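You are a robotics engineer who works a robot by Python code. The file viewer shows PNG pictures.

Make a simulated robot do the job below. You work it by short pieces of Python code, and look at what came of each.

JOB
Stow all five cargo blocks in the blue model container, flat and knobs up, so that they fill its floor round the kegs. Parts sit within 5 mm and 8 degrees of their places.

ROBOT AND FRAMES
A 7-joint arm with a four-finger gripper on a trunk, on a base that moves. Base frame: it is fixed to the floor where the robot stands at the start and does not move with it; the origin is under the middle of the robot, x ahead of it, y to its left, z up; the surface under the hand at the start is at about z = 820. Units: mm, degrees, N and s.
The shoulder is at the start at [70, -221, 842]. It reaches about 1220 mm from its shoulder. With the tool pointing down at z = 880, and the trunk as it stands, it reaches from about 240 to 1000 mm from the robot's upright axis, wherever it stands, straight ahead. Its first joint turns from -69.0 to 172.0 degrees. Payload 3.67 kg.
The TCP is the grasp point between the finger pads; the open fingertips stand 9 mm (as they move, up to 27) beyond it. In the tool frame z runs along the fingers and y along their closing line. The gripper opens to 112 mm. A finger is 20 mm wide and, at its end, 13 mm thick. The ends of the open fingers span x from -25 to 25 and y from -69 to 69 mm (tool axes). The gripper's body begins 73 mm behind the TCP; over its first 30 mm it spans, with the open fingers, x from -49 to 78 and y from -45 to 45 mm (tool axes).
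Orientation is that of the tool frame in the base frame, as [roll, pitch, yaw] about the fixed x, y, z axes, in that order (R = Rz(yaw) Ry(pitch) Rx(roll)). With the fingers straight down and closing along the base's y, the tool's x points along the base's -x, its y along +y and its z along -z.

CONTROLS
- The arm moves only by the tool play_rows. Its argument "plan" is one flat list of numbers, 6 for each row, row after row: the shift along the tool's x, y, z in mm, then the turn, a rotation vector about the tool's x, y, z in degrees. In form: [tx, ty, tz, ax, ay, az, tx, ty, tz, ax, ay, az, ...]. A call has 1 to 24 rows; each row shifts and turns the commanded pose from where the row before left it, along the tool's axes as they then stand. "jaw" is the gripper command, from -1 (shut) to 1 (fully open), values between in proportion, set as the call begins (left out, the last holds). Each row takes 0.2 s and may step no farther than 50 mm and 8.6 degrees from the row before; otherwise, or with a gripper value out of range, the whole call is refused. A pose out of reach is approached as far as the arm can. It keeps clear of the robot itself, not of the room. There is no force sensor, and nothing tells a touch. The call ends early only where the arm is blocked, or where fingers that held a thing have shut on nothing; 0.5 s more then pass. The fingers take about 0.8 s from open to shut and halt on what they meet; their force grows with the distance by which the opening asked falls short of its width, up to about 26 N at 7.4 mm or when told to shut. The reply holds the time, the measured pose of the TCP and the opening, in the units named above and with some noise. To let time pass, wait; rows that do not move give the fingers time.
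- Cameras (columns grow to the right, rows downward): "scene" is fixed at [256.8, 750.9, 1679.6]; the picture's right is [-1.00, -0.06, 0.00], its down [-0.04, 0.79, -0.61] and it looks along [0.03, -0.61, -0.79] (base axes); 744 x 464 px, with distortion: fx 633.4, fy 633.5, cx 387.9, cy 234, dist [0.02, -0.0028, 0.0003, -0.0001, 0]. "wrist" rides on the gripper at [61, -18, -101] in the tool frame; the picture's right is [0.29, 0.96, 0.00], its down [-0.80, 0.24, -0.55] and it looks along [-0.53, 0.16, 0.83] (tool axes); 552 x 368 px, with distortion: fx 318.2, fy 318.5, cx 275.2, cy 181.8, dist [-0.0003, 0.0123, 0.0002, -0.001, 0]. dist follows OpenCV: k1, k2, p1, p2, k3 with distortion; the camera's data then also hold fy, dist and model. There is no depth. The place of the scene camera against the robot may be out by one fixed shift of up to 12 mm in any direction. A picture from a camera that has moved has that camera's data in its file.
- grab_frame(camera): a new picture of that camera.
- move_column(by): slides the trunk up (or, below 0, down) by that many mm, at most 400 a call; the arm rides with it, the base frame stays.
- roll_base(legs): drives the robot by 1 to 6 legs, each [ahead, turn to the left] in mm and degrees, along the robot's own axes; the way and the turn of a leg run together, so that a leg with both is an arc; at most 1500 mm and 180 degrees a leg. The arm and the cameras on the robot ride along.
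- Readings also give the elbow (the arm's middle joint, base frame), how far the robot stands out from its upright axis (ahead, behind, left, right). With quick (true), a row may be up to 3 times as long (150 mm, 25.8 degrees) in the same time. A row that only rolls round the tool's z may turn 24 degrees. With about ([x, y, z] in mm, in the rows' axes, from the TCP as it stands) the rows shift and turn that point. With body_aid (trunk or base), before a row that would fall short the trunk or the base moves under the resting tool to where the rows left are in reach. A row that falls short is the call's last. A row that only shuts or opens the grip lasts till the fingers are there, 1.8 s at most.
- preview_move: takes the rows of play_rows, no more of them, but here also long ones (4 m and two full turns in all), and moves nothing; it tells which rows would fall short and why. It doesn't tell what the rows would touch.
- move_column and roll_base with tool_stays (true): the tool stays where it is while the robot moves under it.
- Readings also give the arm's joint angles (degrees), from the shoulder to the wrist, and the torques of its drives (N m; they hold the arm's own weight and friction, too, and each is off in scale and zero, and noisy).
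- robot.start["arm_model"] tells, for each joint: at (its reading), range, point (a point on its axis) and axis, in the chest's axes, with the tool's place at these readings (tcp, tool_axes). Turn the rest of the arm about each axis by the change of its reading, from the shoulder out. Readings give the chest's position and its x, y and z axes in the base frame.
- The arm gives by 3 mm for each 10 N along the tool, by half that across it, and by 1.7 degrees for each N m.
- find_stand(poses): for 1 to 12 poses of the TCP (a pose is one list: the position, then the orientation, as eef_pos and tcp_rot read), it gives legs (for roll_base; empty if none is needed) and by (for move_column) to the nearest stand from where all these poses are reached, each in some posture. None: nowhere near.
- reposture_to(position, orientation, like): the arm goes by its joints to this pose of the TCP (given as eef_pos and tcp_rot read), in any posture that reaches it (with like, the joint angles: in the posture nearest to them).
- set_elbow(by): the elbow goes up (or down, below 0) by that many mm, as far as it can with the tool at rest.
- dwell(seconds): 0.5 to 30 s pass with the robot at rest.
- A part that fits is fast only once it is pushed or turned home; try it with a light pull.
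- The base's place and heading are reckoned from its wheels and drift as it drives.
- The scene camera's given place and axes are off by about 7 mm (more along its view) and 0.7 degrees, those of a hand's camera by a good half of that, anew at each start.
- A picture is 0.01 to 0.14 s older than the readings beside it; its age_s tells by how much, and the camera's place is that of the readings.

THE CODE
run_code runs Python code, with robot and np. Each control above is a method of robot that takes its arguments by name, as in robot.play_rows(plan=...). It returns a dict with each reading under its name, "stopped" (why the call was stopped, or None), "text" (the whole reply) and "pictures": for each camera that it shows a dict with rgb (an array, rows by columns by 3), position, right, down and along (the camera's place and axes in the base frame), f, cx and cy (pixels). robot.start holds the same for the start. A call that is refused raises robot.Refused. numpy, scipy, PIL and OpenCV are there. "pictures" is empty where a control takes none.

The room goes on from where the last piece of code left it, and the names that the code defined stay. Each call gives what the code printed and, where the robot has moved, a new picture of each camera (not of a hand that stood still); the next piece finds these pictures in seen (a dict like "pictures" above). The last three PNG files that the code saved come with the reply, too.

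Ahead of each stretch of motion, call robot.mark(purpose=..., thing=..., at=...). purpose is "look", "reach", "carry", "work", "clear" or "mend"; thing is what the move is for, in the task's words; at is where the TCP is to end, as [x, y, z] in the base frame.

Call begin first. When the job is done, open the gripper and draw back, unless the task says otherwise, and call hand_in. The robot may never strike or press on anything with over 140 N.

Request:
begin()

```text
The code runs in /workdir/runs/start0.
t: 0.0
eef_pos: [213.6, 385.3, 1125.7]
tcp_rot: [179.9, 0.0, 179.9]
width: 111.8
joint angles: [133.1, -18.9, 122.3, 82.1, 129.8, 106.8, -60.9]
joint torques: [30.83, 17.38, 12.45, -12.86, -0.12, -0.2, -0.41]
elbow: [407.2, -22.6, 1189.5]
trunk travel left (down, up): [-290.0, 550.0]
robot x, y, heading: [-1.0, 1.5, 0.1]
stands out: [505.0, 280.0, 464.0, 307.0]
chest position: [0.9, 0.5, 842.3]
chest axes: [[1.0, 0.0, -0.0001], [0.0, 1.0, 0.0], [0.0001, 0.0, 1.0]]
at 0 s; pictures: scene, wrist
```

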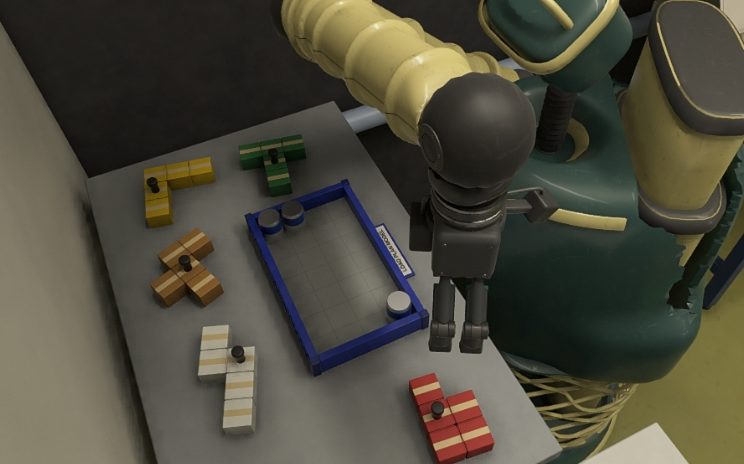

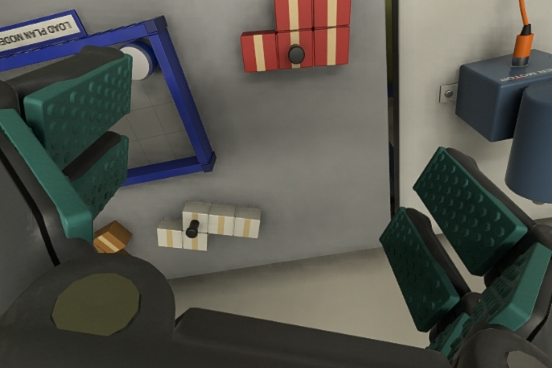

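```python
import cv2, json
from PIL import Image
s=robot.start
print(s.keys())
for k,v in s.items():
    if k not in('pictures',): print(k,v)
for c,p in s['pictures'].items():
    print(c,{k:(v if k!='rgb' else v.shape) for k,v in p.items()})
sc=s['pictures']['scene']; wr=s['pictures']['wrist']
def crop(p,x0,y0,x1,y1,z,name):
    im=(p['rgb'] if isinstance(p,dict) else p)[y0:y1,x0:x1]
    im=cv2.resize(im,None,fx=z,fy=z,interpolation=cv2.INTER_CUBIC)
    Image.fromarray(im).save(name)
crop(sc,120,110,520,464,3,'a.png')
crop(wr,0,0,552,368,2,'b.png')
```

```text
dict_keys(['stopped', 'text', 't', 'eef_pos', 'tcp_rot', 'width', 'joint angles', 'joint torques', 'elbow', 'trunk travel left (down, up)', 'robot x, y, heading', 'stands out', 'chest position', 'chest axes', 'pictures', 'arm_model'])
stopped None
text t: 0.0
eef_pos: [213.6, 385.3, 1125.7]
tcp_rot: [179.9, 0.0, 179.9]
width: 111.8
joint angles: [133.1, -18.9, 122.3, 82.1, 129.8, 106.8, -60.9]
joint torques: [30.83, 17.38, 12.45, -12.86, -0.12, -0.2, -0.41]
elbow: [407.2, -22.6, 1189.5]
trunk travel left (down, up): [-290.0, 550.0]
robot x, y, heading: [-1.0, 1.5, 0.1]
stands out: [505.0, 280.0, 464.0, 307.0]
chest position: [0.9, 0.5, 842.3]
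chest axes: [[1.0, 0.0, -0.0001], [0.0, 1.0, 0.0], [0.0001, 0.0, 1.0]]
t 0.0
eef_pos [213.6, 385.3, 1125.7]
tcp_rot [179.9, 0.0, 179.9]
width 111.8
joint angles [133.1, -18.9, 122.3, 82.1, 129.8, 106.8, -60.9]
joint torques [30.83, 17.38, 12.45, -12.86, -0.12, -0.2, -0.41]
elbow [407.2, -22.6, 1189.5]
trunk travel left (down, up) [-290.0, 550.0]
robot x, y, heading [-1.0, 1.5, 0.1]
stands out [505.0, 280.0, 464.0, 307.0]
chest position [0.9, 0.5, 842.3]
chest axes [[1.0, 0.0, -0.0001], [0.0, 1.0, 0.0], [0.0001, 0.0, 1.0]]
arm_model {'at': [133.11, -18.87, 122.31, 82.13, 129.75, 106.82, -60.89], 'range': [[-66.0, 170.0], [-23.0, 147.0], [-147.0, 147.0], [2.0, 144.0], [-164.0, 164.0], [-115.0, 115.0], [-172.0, 172.0]], 'point': [[69.9, -136.2, 0.1], [69.9, -221.5, 0.1], [177.7, -171.1, 101.0], [408.4, -24.1, 343.9], [364.8, 112.1, 410.8], [213.1, 385.1, 505.5], [213.1, 385.2, 450.5]], 'axis': [[0.0, -1.0, 0.0], [0.6835, 0.0, -0.7299], [0.6907, 0.3234, 0.6468], [-0.4515, -0.5058, 0.735], [-0.465, 0.8365, 0.29], [-0.8742, -0.4856, -0.0011], [0.0006, 0.0012, -1.0]], 'slides': [False, False, False, False, False, False, False], 'tcp': [213.2, 385.4, 284.0], 'tool_axes': [[-1.0, 0.0011, -0.0006], [0.0011, 1.0, 0.0012], [0.0006, 0.0012, -1.0]]}
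scene {'position': array([ 256.8,  750.9, 1679.6]), 'right': array([-0.9984, -0.0559,  0.    ]), 'down': array([-0.0443,  0.7908, -0.6105]), 'along': array([ 0.0341, -0.6095, -0.792 ]), 'f': 633.4, 'cx': 387.9, 'cy': 234.0, 'fy': 633.5, 'dist': array([ 0.02  , -0.0028,  0.0003, -0.0001,  0.    ]), 'model': 'radial', 'age_s': 0.037, 'rgb': (464, 744, 3)}
wrist {'position': array([ 152.6,  366.3, 1226.8]), 'right': array([-0.2877,  0.9577,  0.0013]), 'down': array([0.7971, 0.2387, 0.5547]), 'along': array([ 0.5309,  0.1607, -0.832 ]), 'f': 318.2, 'cx': 275.2, 'cy': 181.8, 'fy': 318.5, 'dist': array([-0.0003,  0.0123,  0.0002, -0.001 ,  0.    ]), 'model': 'radial', 'age_s': 0.04, 'rgb': (368, 552, 3)}
at 0 s; pictures: a.png, b.png
```

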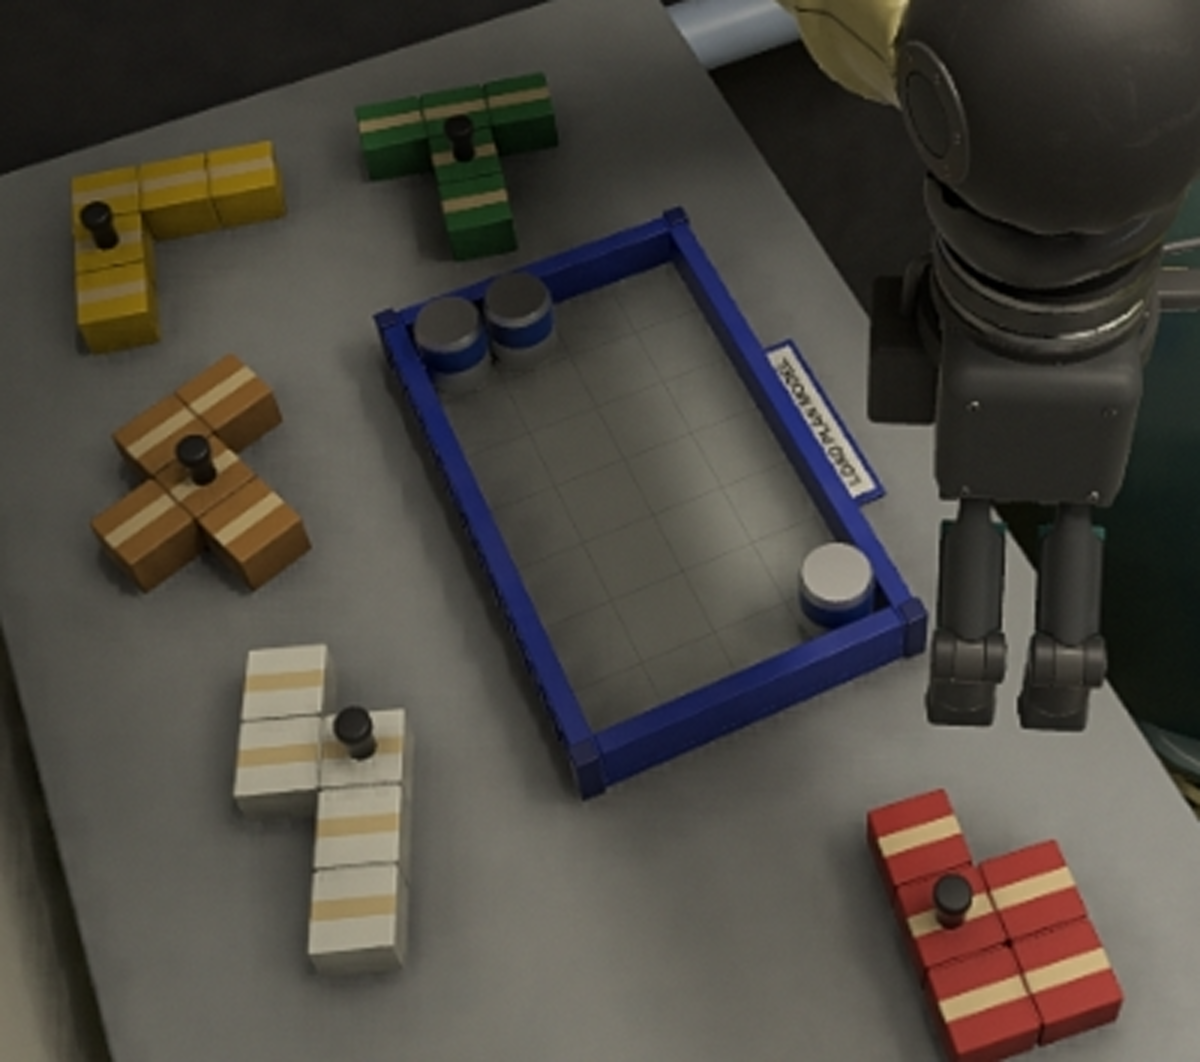

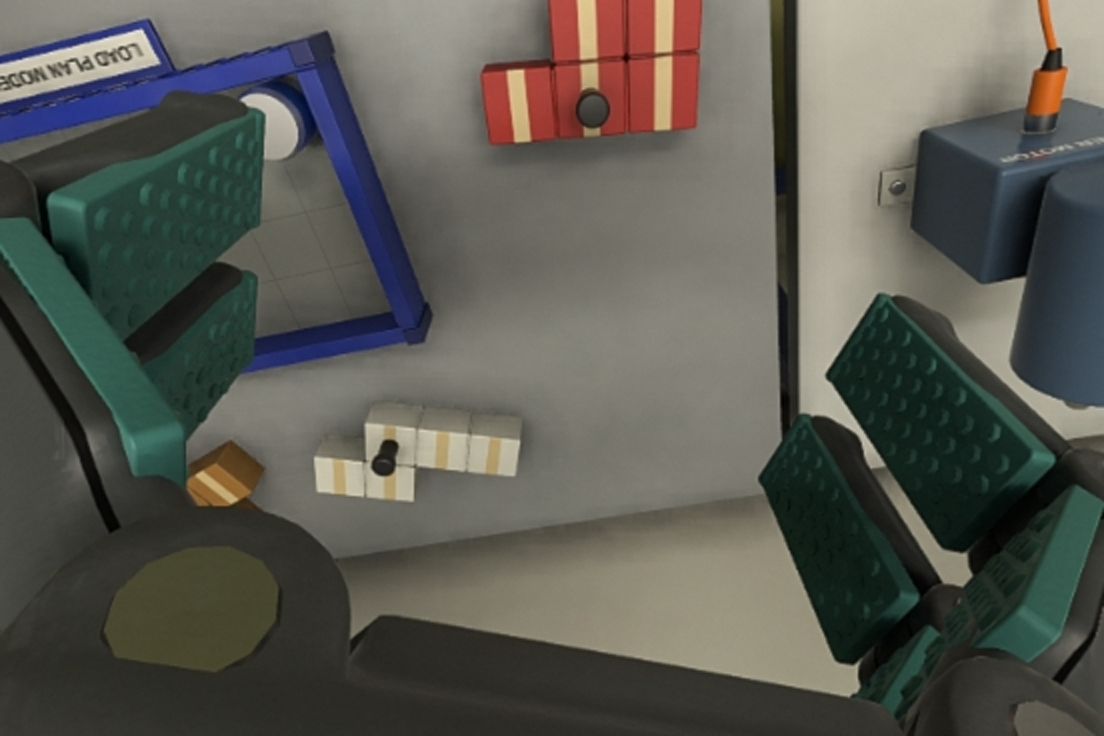

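```python
from scipy.spatial.transform import Rotation as Rot
def avg(cam,n=8):
    ps=[robot.grab_frame(camera=cam) for _ in range(n)]
    ps=[p['pictures'][cam] for p in ps]
    o=dict(ps[-1]); o['rgbf']=np.mean([p['rgb'].astype(float) for p in ps],0); o['rgb']=np.clip(o['rgbf']+.5,0,255).astype(np.uint8)
    for k in('position','right','down','along'): o[k]=np.mean([p[k] for p in ps],0)
    return o
S0=avg('scene',12); W0=avg('wrist',12)
def KD(p): return np.array([[p['f'],0,p['cx']],[0,p['fy'],p['cy']],[0,0,1]]),np.array(p['dist'],float)
def RC(p):
    R=np.array([p['right'],p['down'],p['along']]).T
    u,_,v=np.linalg.svd(R); return u@v
def proj(p,X):
    X=np.asarray(X,float); sh=X.shape[:-1]
    Xc=(X.reshape(-1,3)-p['position'])@RC(p)
    K,D=KD(p)
    x=Xc[:,0]/Xc[:,2]; y=Xc[:,1]/Xc[:,2]; r2=x*x+y*y
    rad=1+D[0]*r2+D[1]*r2**2+D[4]*r2**3
    xd=x*rad+2*D[2]*x*y+D[3]*(r2+2*x*x); yd=y*rad+D[2]*(r2+2*y*y)+2*D[3]*x*y
    return np.stack([K[0,0]*xd+K[0,2],K[1,1]*yd+K[1,2]],-1).reshape(*sh,2)
def ray(p,uv):
    K,D=KD(p); n=cv2.undistortPoints(np.asarray(uv,float).reshape(-1,1,2),K,D).reshape(-1,2)
    d=np.c_[n,np.ones(len(n))]@RC(p).T
    return d/np.linalg.norm(d,axis=1,keepdims=True)
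def onz(p,uv,z):
    d=ray(p,uv); t=(z-p['position'][2])/d[:,2]
    return p['position']+d*t[:,None]
def tri(ps,uvs):
    A=np.zeros((3,3));b=np.zeros(3)
    for p,uv in zip(ps,uvs):
        d=ray(p,uv)[0]; M=np.eye(3)-np.outer(d,d); A+=M;b+=M@p['position']
    X=np.linalg.solve(A,b)
    return X,[np.round(proj(p,X)-np.array(uv),1) for p,uv in zip(ps,uvs)]
def ortho(p,z,x0,x1,y0,y1,s=2,name=None,grid=True):
    # picture: up = +x, left = +y
    xs=np.arange(x1,x0,-1/s); ys=np.arange(y1,y0,-1/s)
    X,Y=np.meshgrid(xs,ys,indexing='ij')
    uv=proj(p,np.stack([X,Y,np.full_like(X,z)],-1)).astype(np.float32)
    im=cv2.remap(p['rgb'],uv[...,0],uv[...,1],cv2.INTER_CUBIC)
    if grid:
        for x in range(int(np.ceil(x0/50))*50,int(x1),50):
            r=int((x1-x)*s); cv2.line(im,(0,r),(12,r),(255,255,0),1); cv2.putText(im,str(x),(14,r+4),0,.4,(255,255,0),1)
        for y in range(int(np.ceil(y0/50))*50,int(y1),50):
            c=int((y1-y)*s); cv2.line(im,(c,0),(c,12),(255,255,0),1); cv2.putText(im,str(y),(c-12,24),0,.4,(255,255,0),1)
    if name: Image.fromarray(im).save(name)
    return im
ortho(S0,845,100,750,-300,500,1.6,'a.png')
crop(S0,230,165,445,385,5,'b.png')
f3=lambda u,v:(120+(u+.5)/3-.5,110+(v+.5)/3-.5)
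f2=lambda u,v:((u+.5)/2-.5,(v+.5)/2-.5)
for nm,a,b in [('redknob',(953,892),(593,108)),('whiteknob',(353,723),(383,464)),('redcorner',(868,814),(489,144)),('redc2',(943,790),(482,70)),('white c',(248,650),(316,491)),('white c2',(308,955),(516,476)),('post',(584,748),(416,327)),('post2',(912,609),(304,52))]:
    print(nm,tri([S0,W0],[f3(*a),f2(*b)]))
```

```text
redknob (array([213.57031653, 411.62250802, 868.05221754]), [array([-3. , -1.6]), array([ 2.8, -3.4])])
whiteknob (array([493.8464824, 344.4378342, 874.3456188]), [array([-1.4, -3.2]), array([ 3.1, -1.7])])
redcorner (array([253.28325083, 363.94352069, 844.1501177 ]), [array([-3.3, -2.7]), array([ 3.7, -3.6])])
redc2 (array([217.16877068, 349.78520908, 841.56899165]), [array([-2.8, -1.8]), array([ 2.8, -3.3])])
white c (array([559.89931326, 295.98876913, 852.34805135]), [array([-1.1, -3.5]), array([ 3.3, -1.6])])
white c2 (array([498.68208159, 446.52720613, 850.57664213]), [array([-2.2, -3.6]), array([ 2.9, -2. ])])
post (array([386.29364879, 343.70234309, 853.11938571]), [array([-0.9, -1.4]), array([ 1.5, -0.9])])
post2 (array([233.52421425, 260.44728902, 858.36039202]), [array([-1.9, -2.1]), array([ 3.3, -2.5])])
at 0 s; pictures: a.png, b.png
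```

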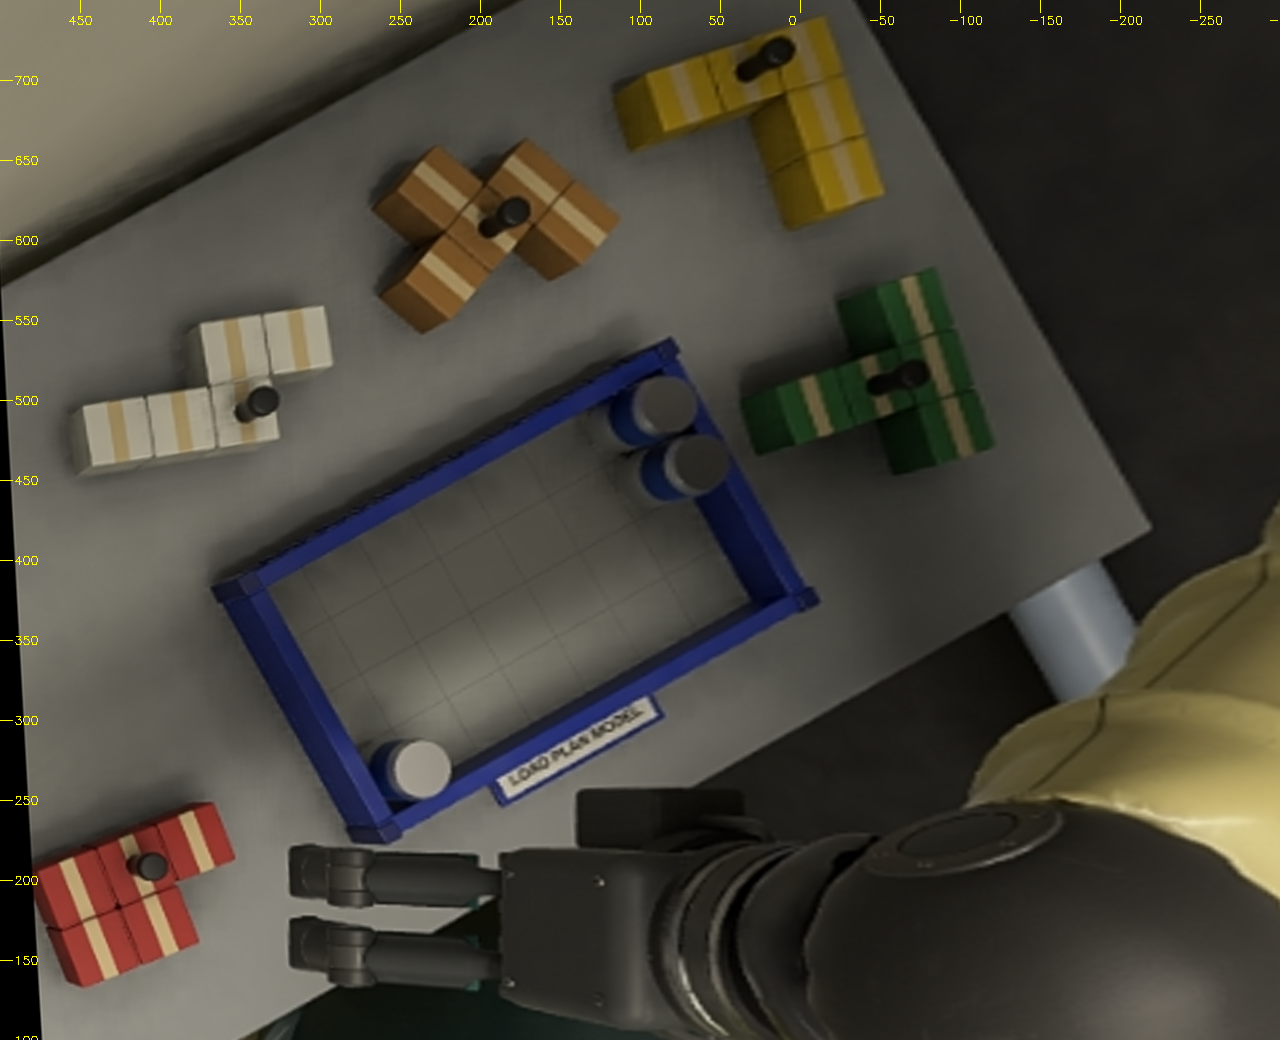

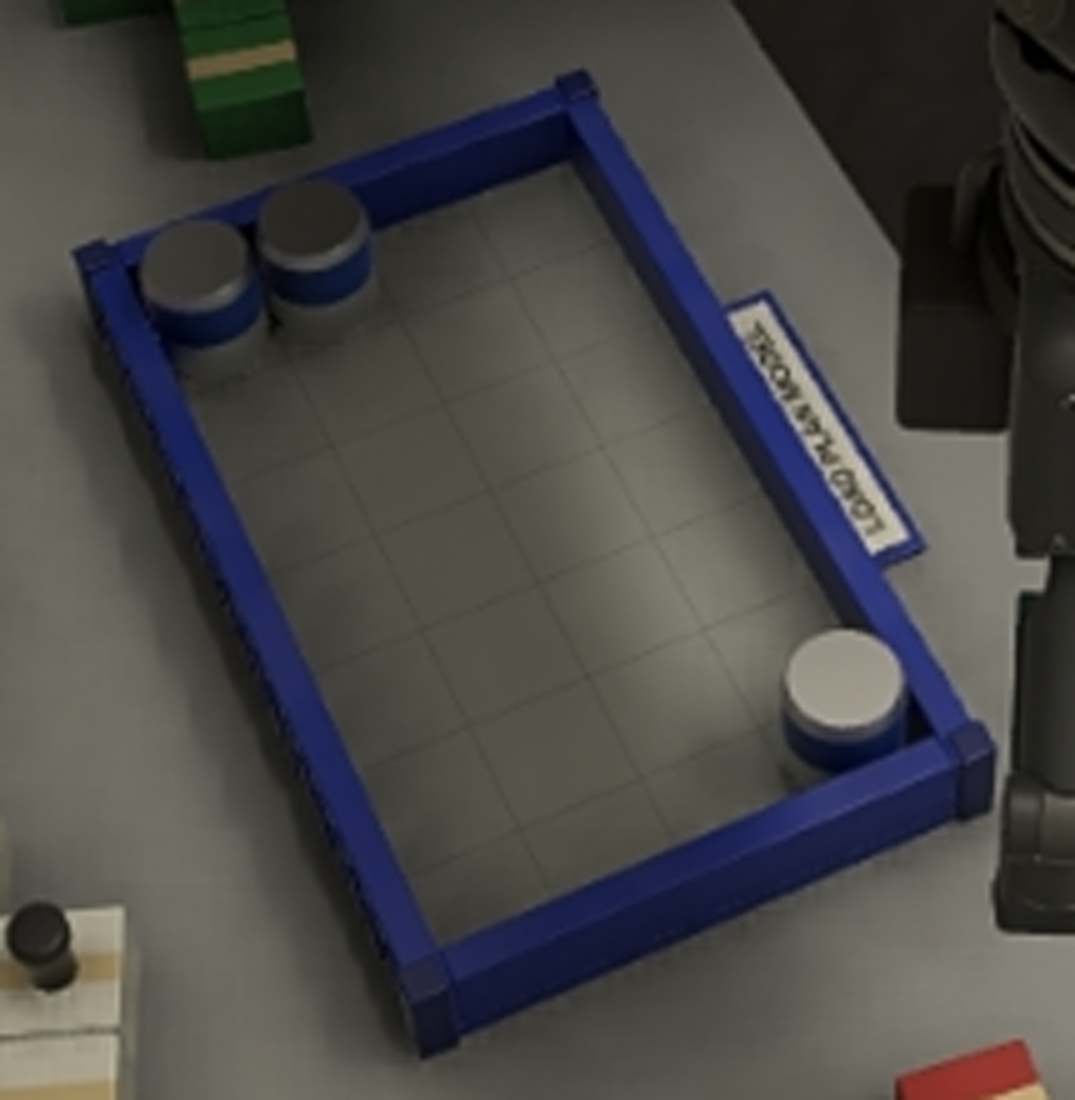

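```python
SH={'white':[(0,0),(-1,0),(-2,0),(0,1),(1,1)],'red':[(0,0),(1,0),(-1,0),(0,-1),(-1,-1)],'orange':[(0,0),(1,0),(1,-1),(-1,0),(0,1)],'yellow':[(0,0),(-1,0),(1,0),(1,-1),(1,-2)],'green':[(0,0),(-1,0),(1,0),(1,1),(1,-1)]}
free={(i,j) for i in range(7) for j in range(4)}-{(0,0),(6,3),(6,2)}
def rot(c,k):
    for _ in range(k): c=(-c[1],c[0])
    return c
sols=[]
def solve(fr,left,cur):
    if not left: sols.append(dict(cur)); return
    n=left[0]
    for k in range(4):
        for o in fr:
            cs={(o[0]+rot(c,k)[0],o[1]+rot(c,k)[1]) for c in SH[n]}
            if cs<=fr: solve(fr-cs,left[1:],cur+[(n,(o,k,cs))])
solve(free,list(SH),[])
for so in sols:
    for j in range(3,-1,-1): print(' '.join(next((n[0].upper() if v[0]==(i,j) else n[0] for n,v in so.items() if (i,j) in v[2]),'#') for i in range(7)))
    print({n:v[:2] for n,v in so.items()})
crop(S0,135,125,315,235,7,'a.png')
crop(S0,140,220,280,440,5,'b.png')
crop(W0,230,0,360,85,8,'c.png')
```

```text
y y y o o w #
Y r o O g w #
y R r o G W w
# r r g g g w
{'white': ((5, 1), 3), 'red': ((1, 1), 1), 'orange': ((3, 2), 1), 'yellow': ((0, 2), 1), 'green': ((4, 1), 3)}
at 0 s; pictures: a.png, b.png, c.png
```

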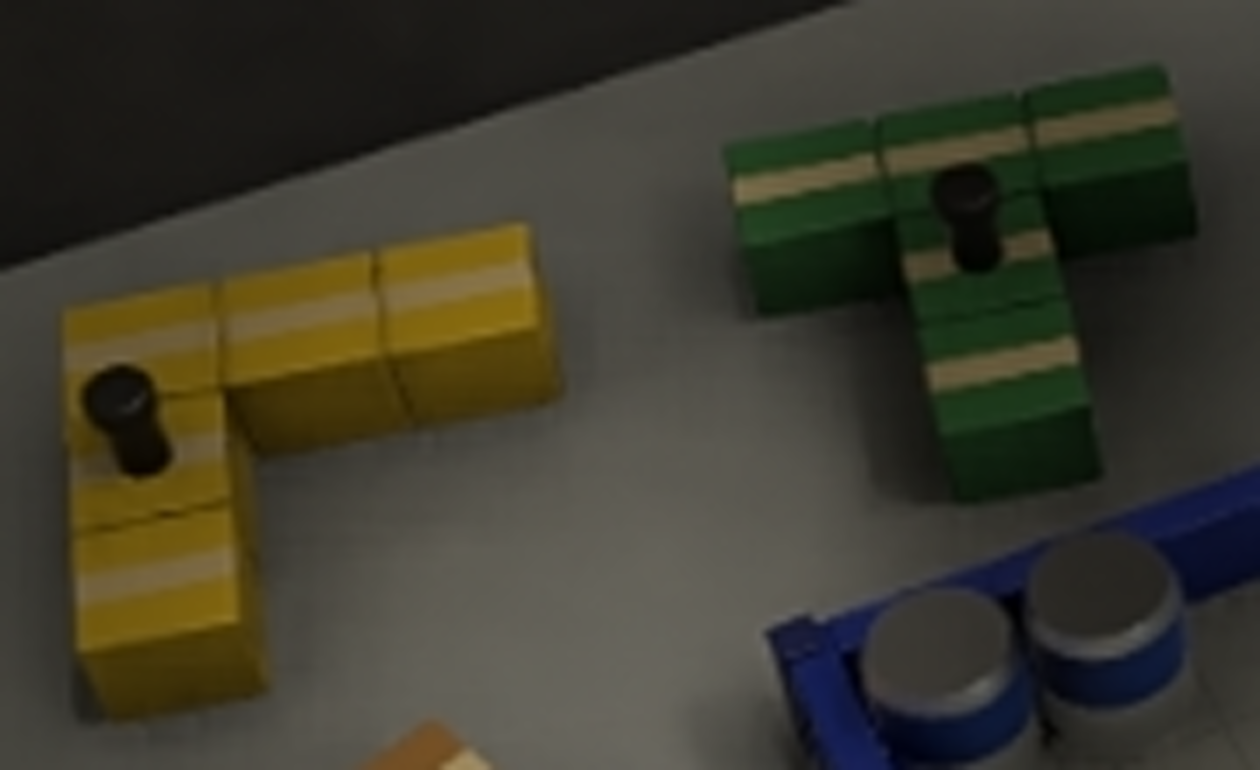

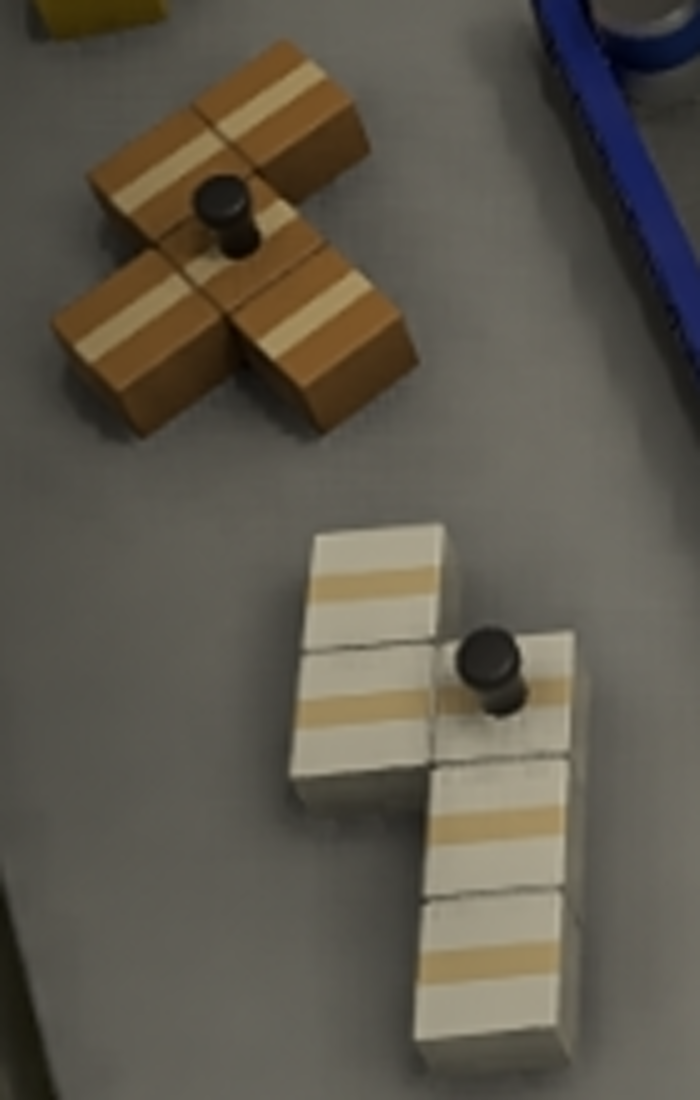

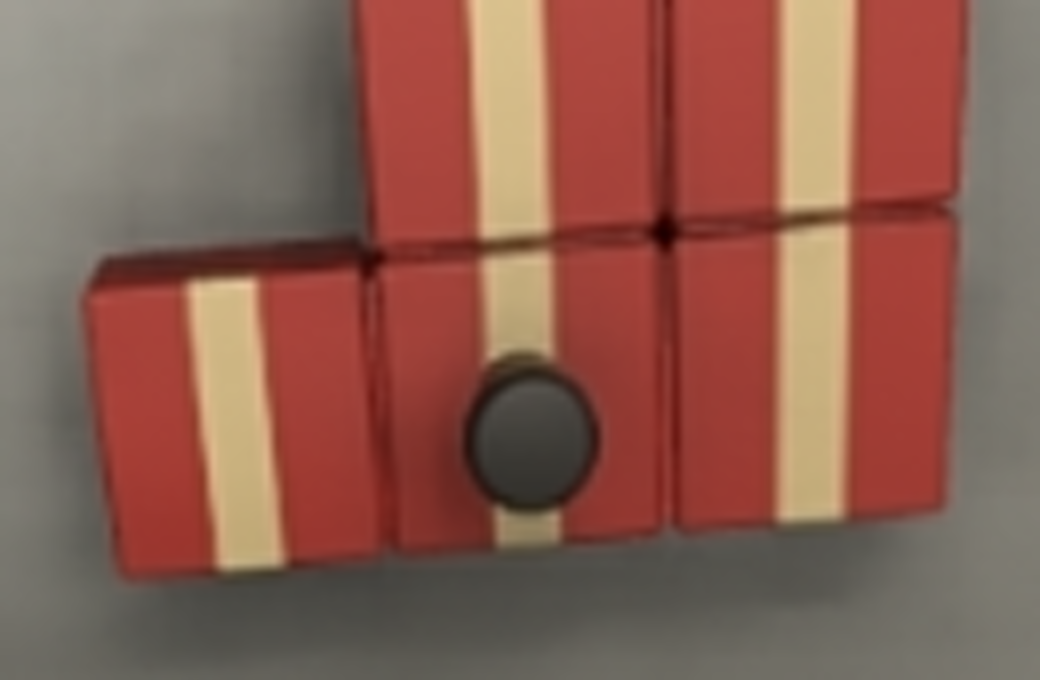

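```python
from scipy.optimize import least_squares
from scipy.ndimage import map_coordinates, gaussian_filter1d
SOL={n:v[:2] for n,v in sols[0].items()}
def cp(x0,y0,z): return lambda u,v:(x0+(u+.5)/z-.5,y0+(v+.5)/z-.5)
A=cp(135,125,7);B=cp(140,220,5);C=cp(230,0,8);Dd=cp(230,165,5)
# (view, object, cell, corner sign, level, uv)
pts=[]
def add(v,o,l): 
    for cell,sg,lev,uv in l: pts.append((v,o,cell,sg,lev,uv))
add('S0','yellow',[((1,0),(1,1),'t',A(62,311)),((1,-2),(1,-1),'t',A(527,224)),((1,-2),(-1,-1),'t',A(537,325)),((-1,0),(-1,1),'t',A(78,651)),((-1,0),(-1,-1),'t',A(238,624)),((-1,0),(-1,-1),'b',A(267,691)),((-1,0),(-1,1),'b',A(108,720)),((1,-2),(-1,-1),'b',A(561,398)),((0,0),(0,0),'k',A(118,392))])
add('S0','green',[((1,1),(1,1),'t',A(724,146)),((1,-1),(1,-1),'t',A(1162,65)),((1,-1),(-1,-1),'t',A(1187,161)),((-1,0),(-1,1),'t',A(940,436)),((-1,0),(-1,-1),'t',A(1089,407)),((-1,0),(-1,-1),'b',A(1101,476)),((-1,0),(-1,1),'b',A(955,504)),((0,0),(0,0),'k',A(965,186))])
add('S0','orange',[((1,0),(1,1),'t',B(88,177)),((1,-1),(1,-1),'t',B(286,39)),((0,1),(1,1),'t',B(51,321)),((0,1),(-1,1),'t',B(119,390)),((-1,0),(-1,1),'t',B(304,386)),((-1,0),(-1,-1),'t',B(401,314)),((-1,0),(-1,1),'b',B(322,434)),((0,0),(0,0),'k',B(221,197))])
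add('S0','white',[((1,1),(1,1),'t',B(316,535)),((1,1),(1,-1),'t',B(443,525)),((0,0),(1,-1),'t',B(574,632)),((0,1),(-1,1),'t',B(291,776)),((-2,0),(-1,1),'t',B(415,1039)),((-2,0),(-1,-1),'t',B(556,1024)),((-2,0),(-1,-1),'b',B(571,1060)),((0,0),(0,0),'k',B(488,654))])
add('S0','red',[((1,0),(1,1),'t',f3(868,814)),((1,0),(1,-1),'t',f3(943,790)),((0,-1),(1,-1),'t',f3(1056,841)),((-1,-1),(-1,-1),'t',f3(1122,998)),((0,0),(0,0),'k',f3(953,891))])
add('W0','red',[((1,0),(1,1),'t',C(121,580)),((1,0),(1,-1),'t',C(85,292)),((-1,0),(-1,1),'t',C(945,511)),((-1,0),(-1,-1),'t',C(957,213)),((0,0),(0,0),'k',C(532,442))])
add('W0','white',[((1,1),(1,1),'t',f2(316,491)),((-2,0),(-1,1),'t',f2(516,476)),((0,1),(-1,1),'t',f2(414,501)),((0,0),(0,0),'k',f2(383,466))])
add('S0','box',[((i,j),(-1,-1),'f',Dd(*uv)) for (i,j),uv in [((1,3),(522,829)),((1,2),(641,778)),((2,3),(470,725)),((2,2),(588,677)),((2,1),(704,629)),((3,3),(421,628)),((3,2),(538,581)),((3,1),(652,535)),((4,3),(375,536)),((4,1),(604,448)),((5,1),(557,364)),((6,1),(511,281))]])
P={'z0':820.,'c':40.,'g':1.5,'h':30.,'kh':27.,'fl':3.,'tw':10.,'wh':33.,'wt':11.,'cl':1.}
for k in ['sx','sy','sz','sa','sb','sc','wx','wy','wz','wa','wb','wc']: P[k]=0.
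for n,(x,y,t) in {'white':(493,344,8),'red':(213,411,22),'orange':(605,195,50),'yellow':(700,35,17),'green':(505,-45,17),'box':(270,250,29)}.items():
    P[n+'.x'],P[n+'.y'],P[n+'.t']=x,y,t-90.
V={'S0':S0,'W0':W0}
def cam(v,P):
    p=V[v]; q={k:p[k] for k in('f','fy','cx','cy','dist','rgb')}; R=RC(p); k='s' if v[0]=='S' else 'w'
    pos=p['position']+R@np.array([P[k+'x'],P[k+'y'],P[k+'z']])
    R=R@Rot.from_rotvec(np.radians([P[k+'a'],P[k+'b'],P[k+'c']])).as_matrix()
    if v+'.x' in P:
        pos=pos+np.array([P[v+'.x'],P[v+'.y'],P[v+'.z']]); R=Rot.from_rotvec(np.radians([P[v+'.a'],P[v+'.b'],P[v+'.c']])).as_matrix()@R
    q['position']=pos; q['right'],q['down'],q['along']=R.T
    return q
def Rz(t): 
    c,s=np.cos(np.radians(t)),np.sin(np.radians(t)); return np.array([[c,-s,0],[s,c,0],[0,0,1]])
def toW(o,L,P): return np.asarray(L,float)@Rz(P[o+'.t']).T+np.array([P[o+'.x'],P[o+'.y'],P['z0']])
def res0(P):
    cs={v:cam(v,P) for v in V}; r=[]
    for v,o,cell,sg,lev,uv in pts:
        hs=P['c']/2 if lev=='f' else (P['c']-P['g'])/2
        L=[cell[0]*P['c']+sg[0]*hs,cell[1]*P['c']+sg[1]*hs,{'t':P['h'],'b':0,'k':P['h']+P['kh'],'f':P['fl']}[lev]]
        r+=list((proj(cs[v],toW(o,L,P))-uv)/.4)
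    return r
PRI={'z0':(820,5),'sx':(0,8),'sy':(0,8),'sz':(0,10),'sa':(0,.5),'sb':(0,.5),'sc':(0,.5),'wx':(0,2.5),'wy':(0,2.5),'wz':(0,3),'wa':(0,.3),'wb':(0,.3),'wc':(0,.3)}
def fit(P,keys,fn,loss='linear',fs=1.):
    def f(x):
        Q=dict(P);Q.update(zip(keys,x))
        return np.r_[fn(Q),[(Q[k]-PRI[k][0])/PRI[k][1] for k in keys if k in PRI]]
    r=least_squares(f,[P[k] for k in keys],loss=loss,f_scale=fs,x_scale=1.,diff_step=None)
    Q=dict(P);Q.update(zip(keys,r.x)); sd=np.sqrt(np.diag(np.linalg.pinv(r.jac.T@r.jac)))
    return Q,dict(zip(keys,sd)),r
P,sd,r=fit(P,[k for k in P if k not in('tw','wh','wt','cl')],res0)
print({k:(round(P[k],2),round(sd[k],2)) for k in sd}); print(np.round(r.fun,1))
```

```text
{'z0': (np.float64(821.03), np.float64(4.28)), 'c': (np.float64(40.34), np.float64(0.44)), 'g': (np.float64(2.35), np.float64(0.29)), 'h': (np.float64(26.69), np.float64(0.56)), 'kh': (np.float64(25.72), np.float64(0.52)), 'fl': (np.float64(6.74), np.float64(3.82)), 'sx': (np.float64(-2.35), np.float64(4.23)), 'sy': (np.float64(-1.88), np.float64(3.78)), 'sz': (np.float64(-2.13), np.float64(7.12)), 'sa': (np.float64(0.41), np.float64(0.18)), 'sb': (np.float64(-0.31), np.float64(0.24)), 'sc': (np.float64(0.09), np.float64(0.22)), 'wx': (np.float64(0.12), np.float64(2.42)), 'wy': (np.float64(-0.44), np.float64(2.36)), 'wz': (np.float64(0.4), np.float64(2.7)), 'wa': (np.float64(0.1), np.float64(0.2)), 'wb': (np.float64(-0.13), np.float64(0.23)), 'wc': (np.float64(-0.07), np.float64(0.25)), 'white.x': (np.float64(501.15), np.float64(4.5)), 'white.y': (np.float64(340.1), np.float64(3.28)), 'white.t': (np.float64(-81.46), np.float64(0.29)), 'red.x': (np.float64(217.24), np.float64(2.78)), 'red.y': (np.float64(408.59), np.float64(2.85)), 'red.t': (np.float64(-68.63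), np.float64(0.3)), 'orange.x': (np.float64(617.62), np.float64(5.64)), 'orange.y': (np.float64(186.09), np.float64(4.18)), 'orange.t': (np.float64(-40.58), np.float64(0.35)), 'yellow.x': (np.float64(716.99), np.float64(6.76)), 'yellow.y': (np.float64(23.9), np.float64(5.56)), 'yellow.t': (np.float64(-71.64), np.float64(0.35)), 'green.x': (np.float64(519.52), np.float64(5.17)), 'green.y': (np.float64(-58.5), np.float64(5.92)), 'green.t': (np.float64(-71.7), np.float64(0.37)), 'box.x': (np.float64(276.55), np.float64(3.16)), 'box.y': (np.float64(243.23), np.float64(4.1)), 'box.t': (np.float64(-60.88), np.float64(0.31))}
[ 0.1  0.3 -0.6  0.8  0.7  0.7 -0.2  0.4 -0.4 -1.2 -0.1 -0.7  0.8  0.1
  0.2 -0.2 -0.5  0.1  0.3  0.3 -0.   0.6  0.   0.2 -0.  -0.6 -0.3 -0.6
  0.1 -0.3  0.3 -0.  -0.3  0.7 -0.5 -1.1  0.   0.  -0.8 -0.  -0.4  0.8
 -0.3  0.9  0.9 -0.1  0.7 -0.4  0.3 -0.4 -0.1 -0.1  0.4 -0.4 -0.1  0.2
  0.  -0.3 -0.5 -0.6  0.1  0.4  1.   0.7  0.   0.4 -0.5 -1.4 -0.1 -0.7
 -1.3 -0.7  1.   0.7 -0.   1.7  0.2 -1.1 -0.3  0.2 -0.1 -0.9  0.   0.7
  0.6  0.5  1.5  0.1 -1.2 -0.5 -1.  -0.3  0.2  1.4 -0.9 -0.6 -0.2 -0.3
  0.2  0.4  0.3  0.3  0.1  0.8  0.9  0.1  0.4  0.6  0.2  1.1  1.1 -0.5
 -0.6 -0.2 -0.8 -1.  -0.6 -0.6  0.2 -0.3 -0.2 -0.2  0.8 -0.6  0.2  0.
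 -0.2  0.1  0.3 -0.4 -0.2]
at 0 s; pictures: none, as the robot has not moved
```

```python
np.set_printoptions(suppress=True,precision=2,linewidth=160)
def shape(o): return SH[o.split('_')[0]]
# a model point is a linear combination of these sizes
DIM=['c','g','h','tw','fl','wh','wt','cl','kh']
def lin(**k): return np.array([k.get(d,0.) for d in DIM])
def dims(P): return np.array([P[d] for d in DIM])
def edges(o):
    E=[]
    if o=='box':
        z=lin(fl=1)
        for i in range(1,7):
            for j in range(4): E.append(('grid',np.array([lin(c=i),lin(c=j),z]),np.array([lin(c=i),lin(c=j+1),z])))
        for j in range(1,4):
            for i in range(7): E.append(('grid',np.array([lin(c=i),lin(c=j),z]),np.array([lin(c=i+1),lin(c=j),z])))
        return E
    S=shape(o)
    for (i,j) in S:
        cn=lambda a,b,t=1:np.array([lin(c=i+a/2,g=-a/2),lin(c=j+b/2,g=-b/2),lin(h=t)])
        for (a,b),(p,q) in {(1,0):((1,-1),(1,1)),(-1,0):((-1,1),(-1,-1)),(0,1):((1,1),(-1,1)),(0,-1):((-1,-1),(1,-1))}.items():
            if (i+a,j+b) not in S:
                E.append(('top',cn(*p),cn(*q))); E.append(('bot',cn(*p,0),cn(*q,0)))
        for a in(-1,1):
            E.append(('tape',np.array([lin(c=i,tw=a/2),lin(c=j-a*.5,g=a*.5),lin(h=1)]),np.array([lin(c=i,tw=a/2),lin(c=j+a*.5,g=-a*.5),lin(h=1)])))
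    return E
def pose(o,P):
    R=Rz(P[o+'.t']); t=np.array([P[o+'.x'],P[o+'.y'],P['z0']+(P['fl'] if '_in' in o else 0)])
    if o+'.z' in P:
        t[2]=P[o+'.z']; R=Rot.from_rotvec(np.radians([P[o+'.a'],P[o+'.b'],0])).as_matrix()@R
    return R,t
def toW(o,L,P):
    R,t=pose(o,P); return np.asarray(L,float)@R.T+t
def solids(o,P):
    c=P['c']; s=(c-P['g'])/2
    if o=='box':
        a=P['cl'];w=P['wt']+a;H=P['wh']
        L=[([-w,-w,0],[7*c+w,-a,H]),([-w,4*c+a,0],[7*c+w,4*c+w,H]),([-w,-w,0],[-a,4*c+w,H]),([7*c+a,-w,0],[7*c+w,4*c+w,H])]
        for i,j in[(0,0),(6,3),(6,2)]: L.append(([i*c+1,j*c+1,0],[i*c+c-1,j*c+c-1,45]))
        return L
    return [([i*c-s,j*c-s,0],[i*c+s,j*c+s,P['h']]) for i,j in shape(o)]+[([-9.5,-9.5,P['h']],[9.5,9.5,P['h']+P['kh']+1])]
def hidden(X,C0,objs,P):
    hid=np.zeros(len(X),bool)
    for o in objs:
        R,t=pose(o,P); x=(X-t)@R; d=(C0-t)@R-x; d=d/np.linalg.norm(d,axis=1,keepdims=True); d[np.abs(d)<1e-9]=1e-9
        for lo,hi in solids(o,P):
            t1=(np.array(lo)-x)/d;t2=(np.array(hi)-x)/d
            tn=np.maximum(np.minimum(t1,t2).max(1),0);tf=np.maximum(t1,t2).min(1)
            hid|=(tf-tn>.3)
    return hid
VO={};MASK={};OBS={}
def measure(v,P,rng=2.5,only=None):
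    q=cam(v,P); im=V[v]['rgbf']; im=(im/255)**2.2; out=[]; dm=dims(P); H,W=im.shape[:2]
    for o in (only or VO[v]):
        for ty,a,b in edges(o):
            Xa,Xb=toW(o,a@dm,P),toW(o,b@dm,P)
            if min((Xa-q['position'])@q['along'],(Xb-q['position'])@q['along'])<30: continue
            ua,ub=proj(q,Xa),proj(q,Xb); ln=np.linalg.norm(ub-ua)
            if ln<8 or ln>600: continue
            ns=int(np.clip(ln//14,1,4)) if ty!='grid' else int(np.clip(ln//25,1,3)); fr=np.linspace(.12,.88,ns+1)
            sidepx=None
            if ty in('top','bot'):
                R,_=pose(o,P); nout=np.cross(Xb-Xa,R[:,2]); nout/=np.linalg.norm(nout); vis=(q['position']-Xa)@nout>0
                tt=(ub-ua)/ln; nn=np.array([-tt[1],tt[0]]); sidepx=abs((proj(q,(Xa+Xb)/2+R[:,2]*P['h']*(1 if ty=='bot' else -1))-proj(q,(Xa+Xb)/2))@nn)
                if ty=='bot' and not vis: continue
                if vis and sidepx<4: continue
            for f0,f1 in zip(fr[:-1],fr[1:]):
                fs=np.linspace(f0,f1,9); X=Xa+np.outer(fs,Xb-Xa); uv=proj(q,X)
                if uv.min()<5 or uv[:,0].max()>W-6 or uv[:,1].max()>H-6: continue
                if v in MASK and MASK[v][uv[:,1].astype(int),uv[:,0].astype(int)].any(): continue
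                if hidden(X,q['position'],VO[v],P).any(): continue
                t=uv[-1]-uv[0];t/=np.linalg.norm(t);n=np.array([-t[1],t[0]])
                if ty=='grid':
                    pn=np.cross(Xb-Xa,[0,0,1]);pn*=5/np.linalg.norm(pn)
                    if hidden(np.r_[X+pn,X-pn],q['position'],VO[v],P).any(): continue
                if ty in('top','bot') and '_in' in o:
                    oth=[x for x in VO[v] if x!=o]
                    if hidden(X+nout*7+[0,0,-3 if ty=='top' else 3],X.mean(0)+[0,0,1e4],[x for x in oth if '_h' not in x],P).any(): continue
                ss=np.arange(-rng-3,rng+3.01,.25); G=uv[:,None,:]+ss[None,:,None]*n
                pr=np.stack([map_coordinates(im[...,k],[G[...,1],G[...,0]],order=1,mode='nearest').mean(0) for k in range(3)],-1)
                if ty=='grid':
                    sc_=gaussian_filter1d(pr.mean(1)-pr.mean(),3,order=2,mode='nearest')*16/pr.mean(); th=.012
                else:
                    sc_=np.linalg.norm(gaussian_filter1d(pr,2.5,axis=0,order=1,mode='nearest'),axis=1)*4/np.linalg.norm(pr.mean(0)); th=.07
                ok=np.abs(ss)<=rng; k=np.argmax(np.where(ok,sc_,-9))
                if sc_[k]<th or not(ok[k-1] and ok[k+1]): continue
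                s=ss[k]+.25*.5*(sc_[k-1]-sc_[k+1])/(sc_[k-1]-2*sc_[k]+sc_[k+1])
                fm=(f0+f1)/2
                out.append((o,ty,a+(b-a)*fm,uv[4]+s*n,n))
    ob={}
    for o in set(x[0] for x in out):
        l=[x for x in out if x[0]==o]
        ob[o]=(np.array([x[2] for x in l]),np.array([x[3] for x in l]),np.array([x[4] for x in l]),np.array([{'top':.25,'tape':.2,'bot':.6,'grid':.25}[x[1]] for x in l]),[x[1] for x in l])
    if only: OBS.setdefault(v,{}).update(ob)
    else: OBS[v]=ob
def resE(P,views=None,objs=None):
    r=[];dm=dims(P)
    for v in (views or OBS):
        q=cam(v,P)
        for o,(L,uv,n,sg,_) in OBS[v].items():
            if objs and o not in objs: continue
            e=((proj(q,toW(o,L@dm,P))-uv)*n).sum(1)/sg
            r.append(np.sign(e)*np.sqrt(4*np.log1p(e*e/4)))
    return np.concatenate(r)
def draw(v,P,name,z=2,box=None,objs=None):
    q=cam(v,P); H,W=q['rgb'].shape[:2]; x0,y0,x1,y1=box or (0,0,W,H)
    im=cv2.resize(q['rgb'][y0:y1,x0:x1],None,fx=z,fy=z,interpolation=cv2.INTER_CUBIC); dm=dims(P)
    T=lambda u:tuple(np.round(((np.array(u)-[x0,y0]+.5)*z-.5)*16).astype(int).tolist())
    for o in objs or VO[v]:
        for ty,a,b in edges(o):
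            if ty in('top','grid'):
                X=toW(o,np.array([a@dm,b@dm]),P)
                if ((X-q['position'])@q['along']).min()<30: continue
                u=proj(q,X)
                if np.abs(u).max()<1200: cv2.line(im,T(u[0]),T(u[1]),(0,255,255),1,cv2.LINE_AA,4)
        if v in OBS and o in OBS[v]:
            for u in OBS[v][o][1]: cv2.circle(im,T(u),28,(255,0,255),-1,cv2.LINE_AA,4)
    Image.fromarray(im).save(name)
def polymask(polys,shape=(368,552)):
    m=np.zeros(shape,np.uint8)
    for p in polys: cv2.fillPoly(m,[np.array(p,np.int32)],1)
    return cv2.dilate(m,np.ones((9,9),np.uint8))>0
def show(P,sd,ks=None): print('  '.join(f"{k}={P[k]:.2f}({sd[k]:.2f})" for k in (ks or sd)))
def stats(P,views=None):
    for v in views or OBS:
        q=cam(v,P);print(v,{o:(len(L),round(float(np.median(np.abs(((proj(q,toW(o,L@dims(P),P))-uv)*n).sum(1)))),2)) for o,(L,uv,n,sg,_) in OBS[v].items()})
ALL=list(SH)+['box']
VO['S0']=ALL;VO['W0']=ALL
MASK['W0']=polymask([[(0,80),(85,44),(133,52),(130,180),(95,215),(95,245),(160,270),(176,305),(450,350),(378,240),(410,185),(440,145),(552,215),(552,368),(0,368)]])
for it in range(2):
    for v in V: measure(v,P,2)
    P,sd,r=fit(P,[k for k in P if k not in('kh','wh','wt','cl')],resE)
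show(P,sd);stats(P)
draw('S0',P,'a.png',3,(120,110,520,464));draw('W0',P,'b.png')
crop(W0,90,0,230,200,5,'c.png')
```

```text
z0=819.86(4.26)  c=40.20(0.42)  g=2.00(0.13)  h=29.22(0.54)  fl=28.26(2.99)  tw=9.28(0.13)  sx=0.75(3.93)  sy=-6.48(3.11)  sz=-0.14(7.01)  sa=0.10(0.13)  sb=-0.41(0.21)  sc=0.25(0.21)  wx=0.47(2.41)  wy=-0.04(2.35)  wz=0.58(2.69)  wa=0.14(0.15)  wb=-0.13(0.19)  wc=-0.08(0.22)  white.x=500.07(4.36)  white.y=339.99(3.13)  white.t=-81.46(0.28)  red.x=216.84(2.66)  red.y=408.63(2.66)  red.t=-68.51(0.27)  orange.x=616.42(5.47)  orange.y=186.38(4.04)  orange.t=-40.78(0.34)  yellow.x=714.29(6.55)  yellow.y=24.74(5.39)  yellow.t=-71.79(0.37)  green.x=516.95(4.95)  green.y=-56.48(5.73)  green.t=-71.85(0.35)  box.x=282.70(3.22)  box.y=271.27(4.45)  box.t=-65.51(0.54)
S0 {'white': (23, 0.06), 'green': (22, 0.12), 'yellow': (19, 0.19), 'orange': (19, 0.11), 'red': (21, 0.06), 'box': (7, 0.13)}
W0 {'white': (20, 0.11), 'orange': (4, 0.15), 'red': (28, 0.14), 'box': (1, 0.19)}
at 0 s; pictures: a.png, b.png, c.png
```

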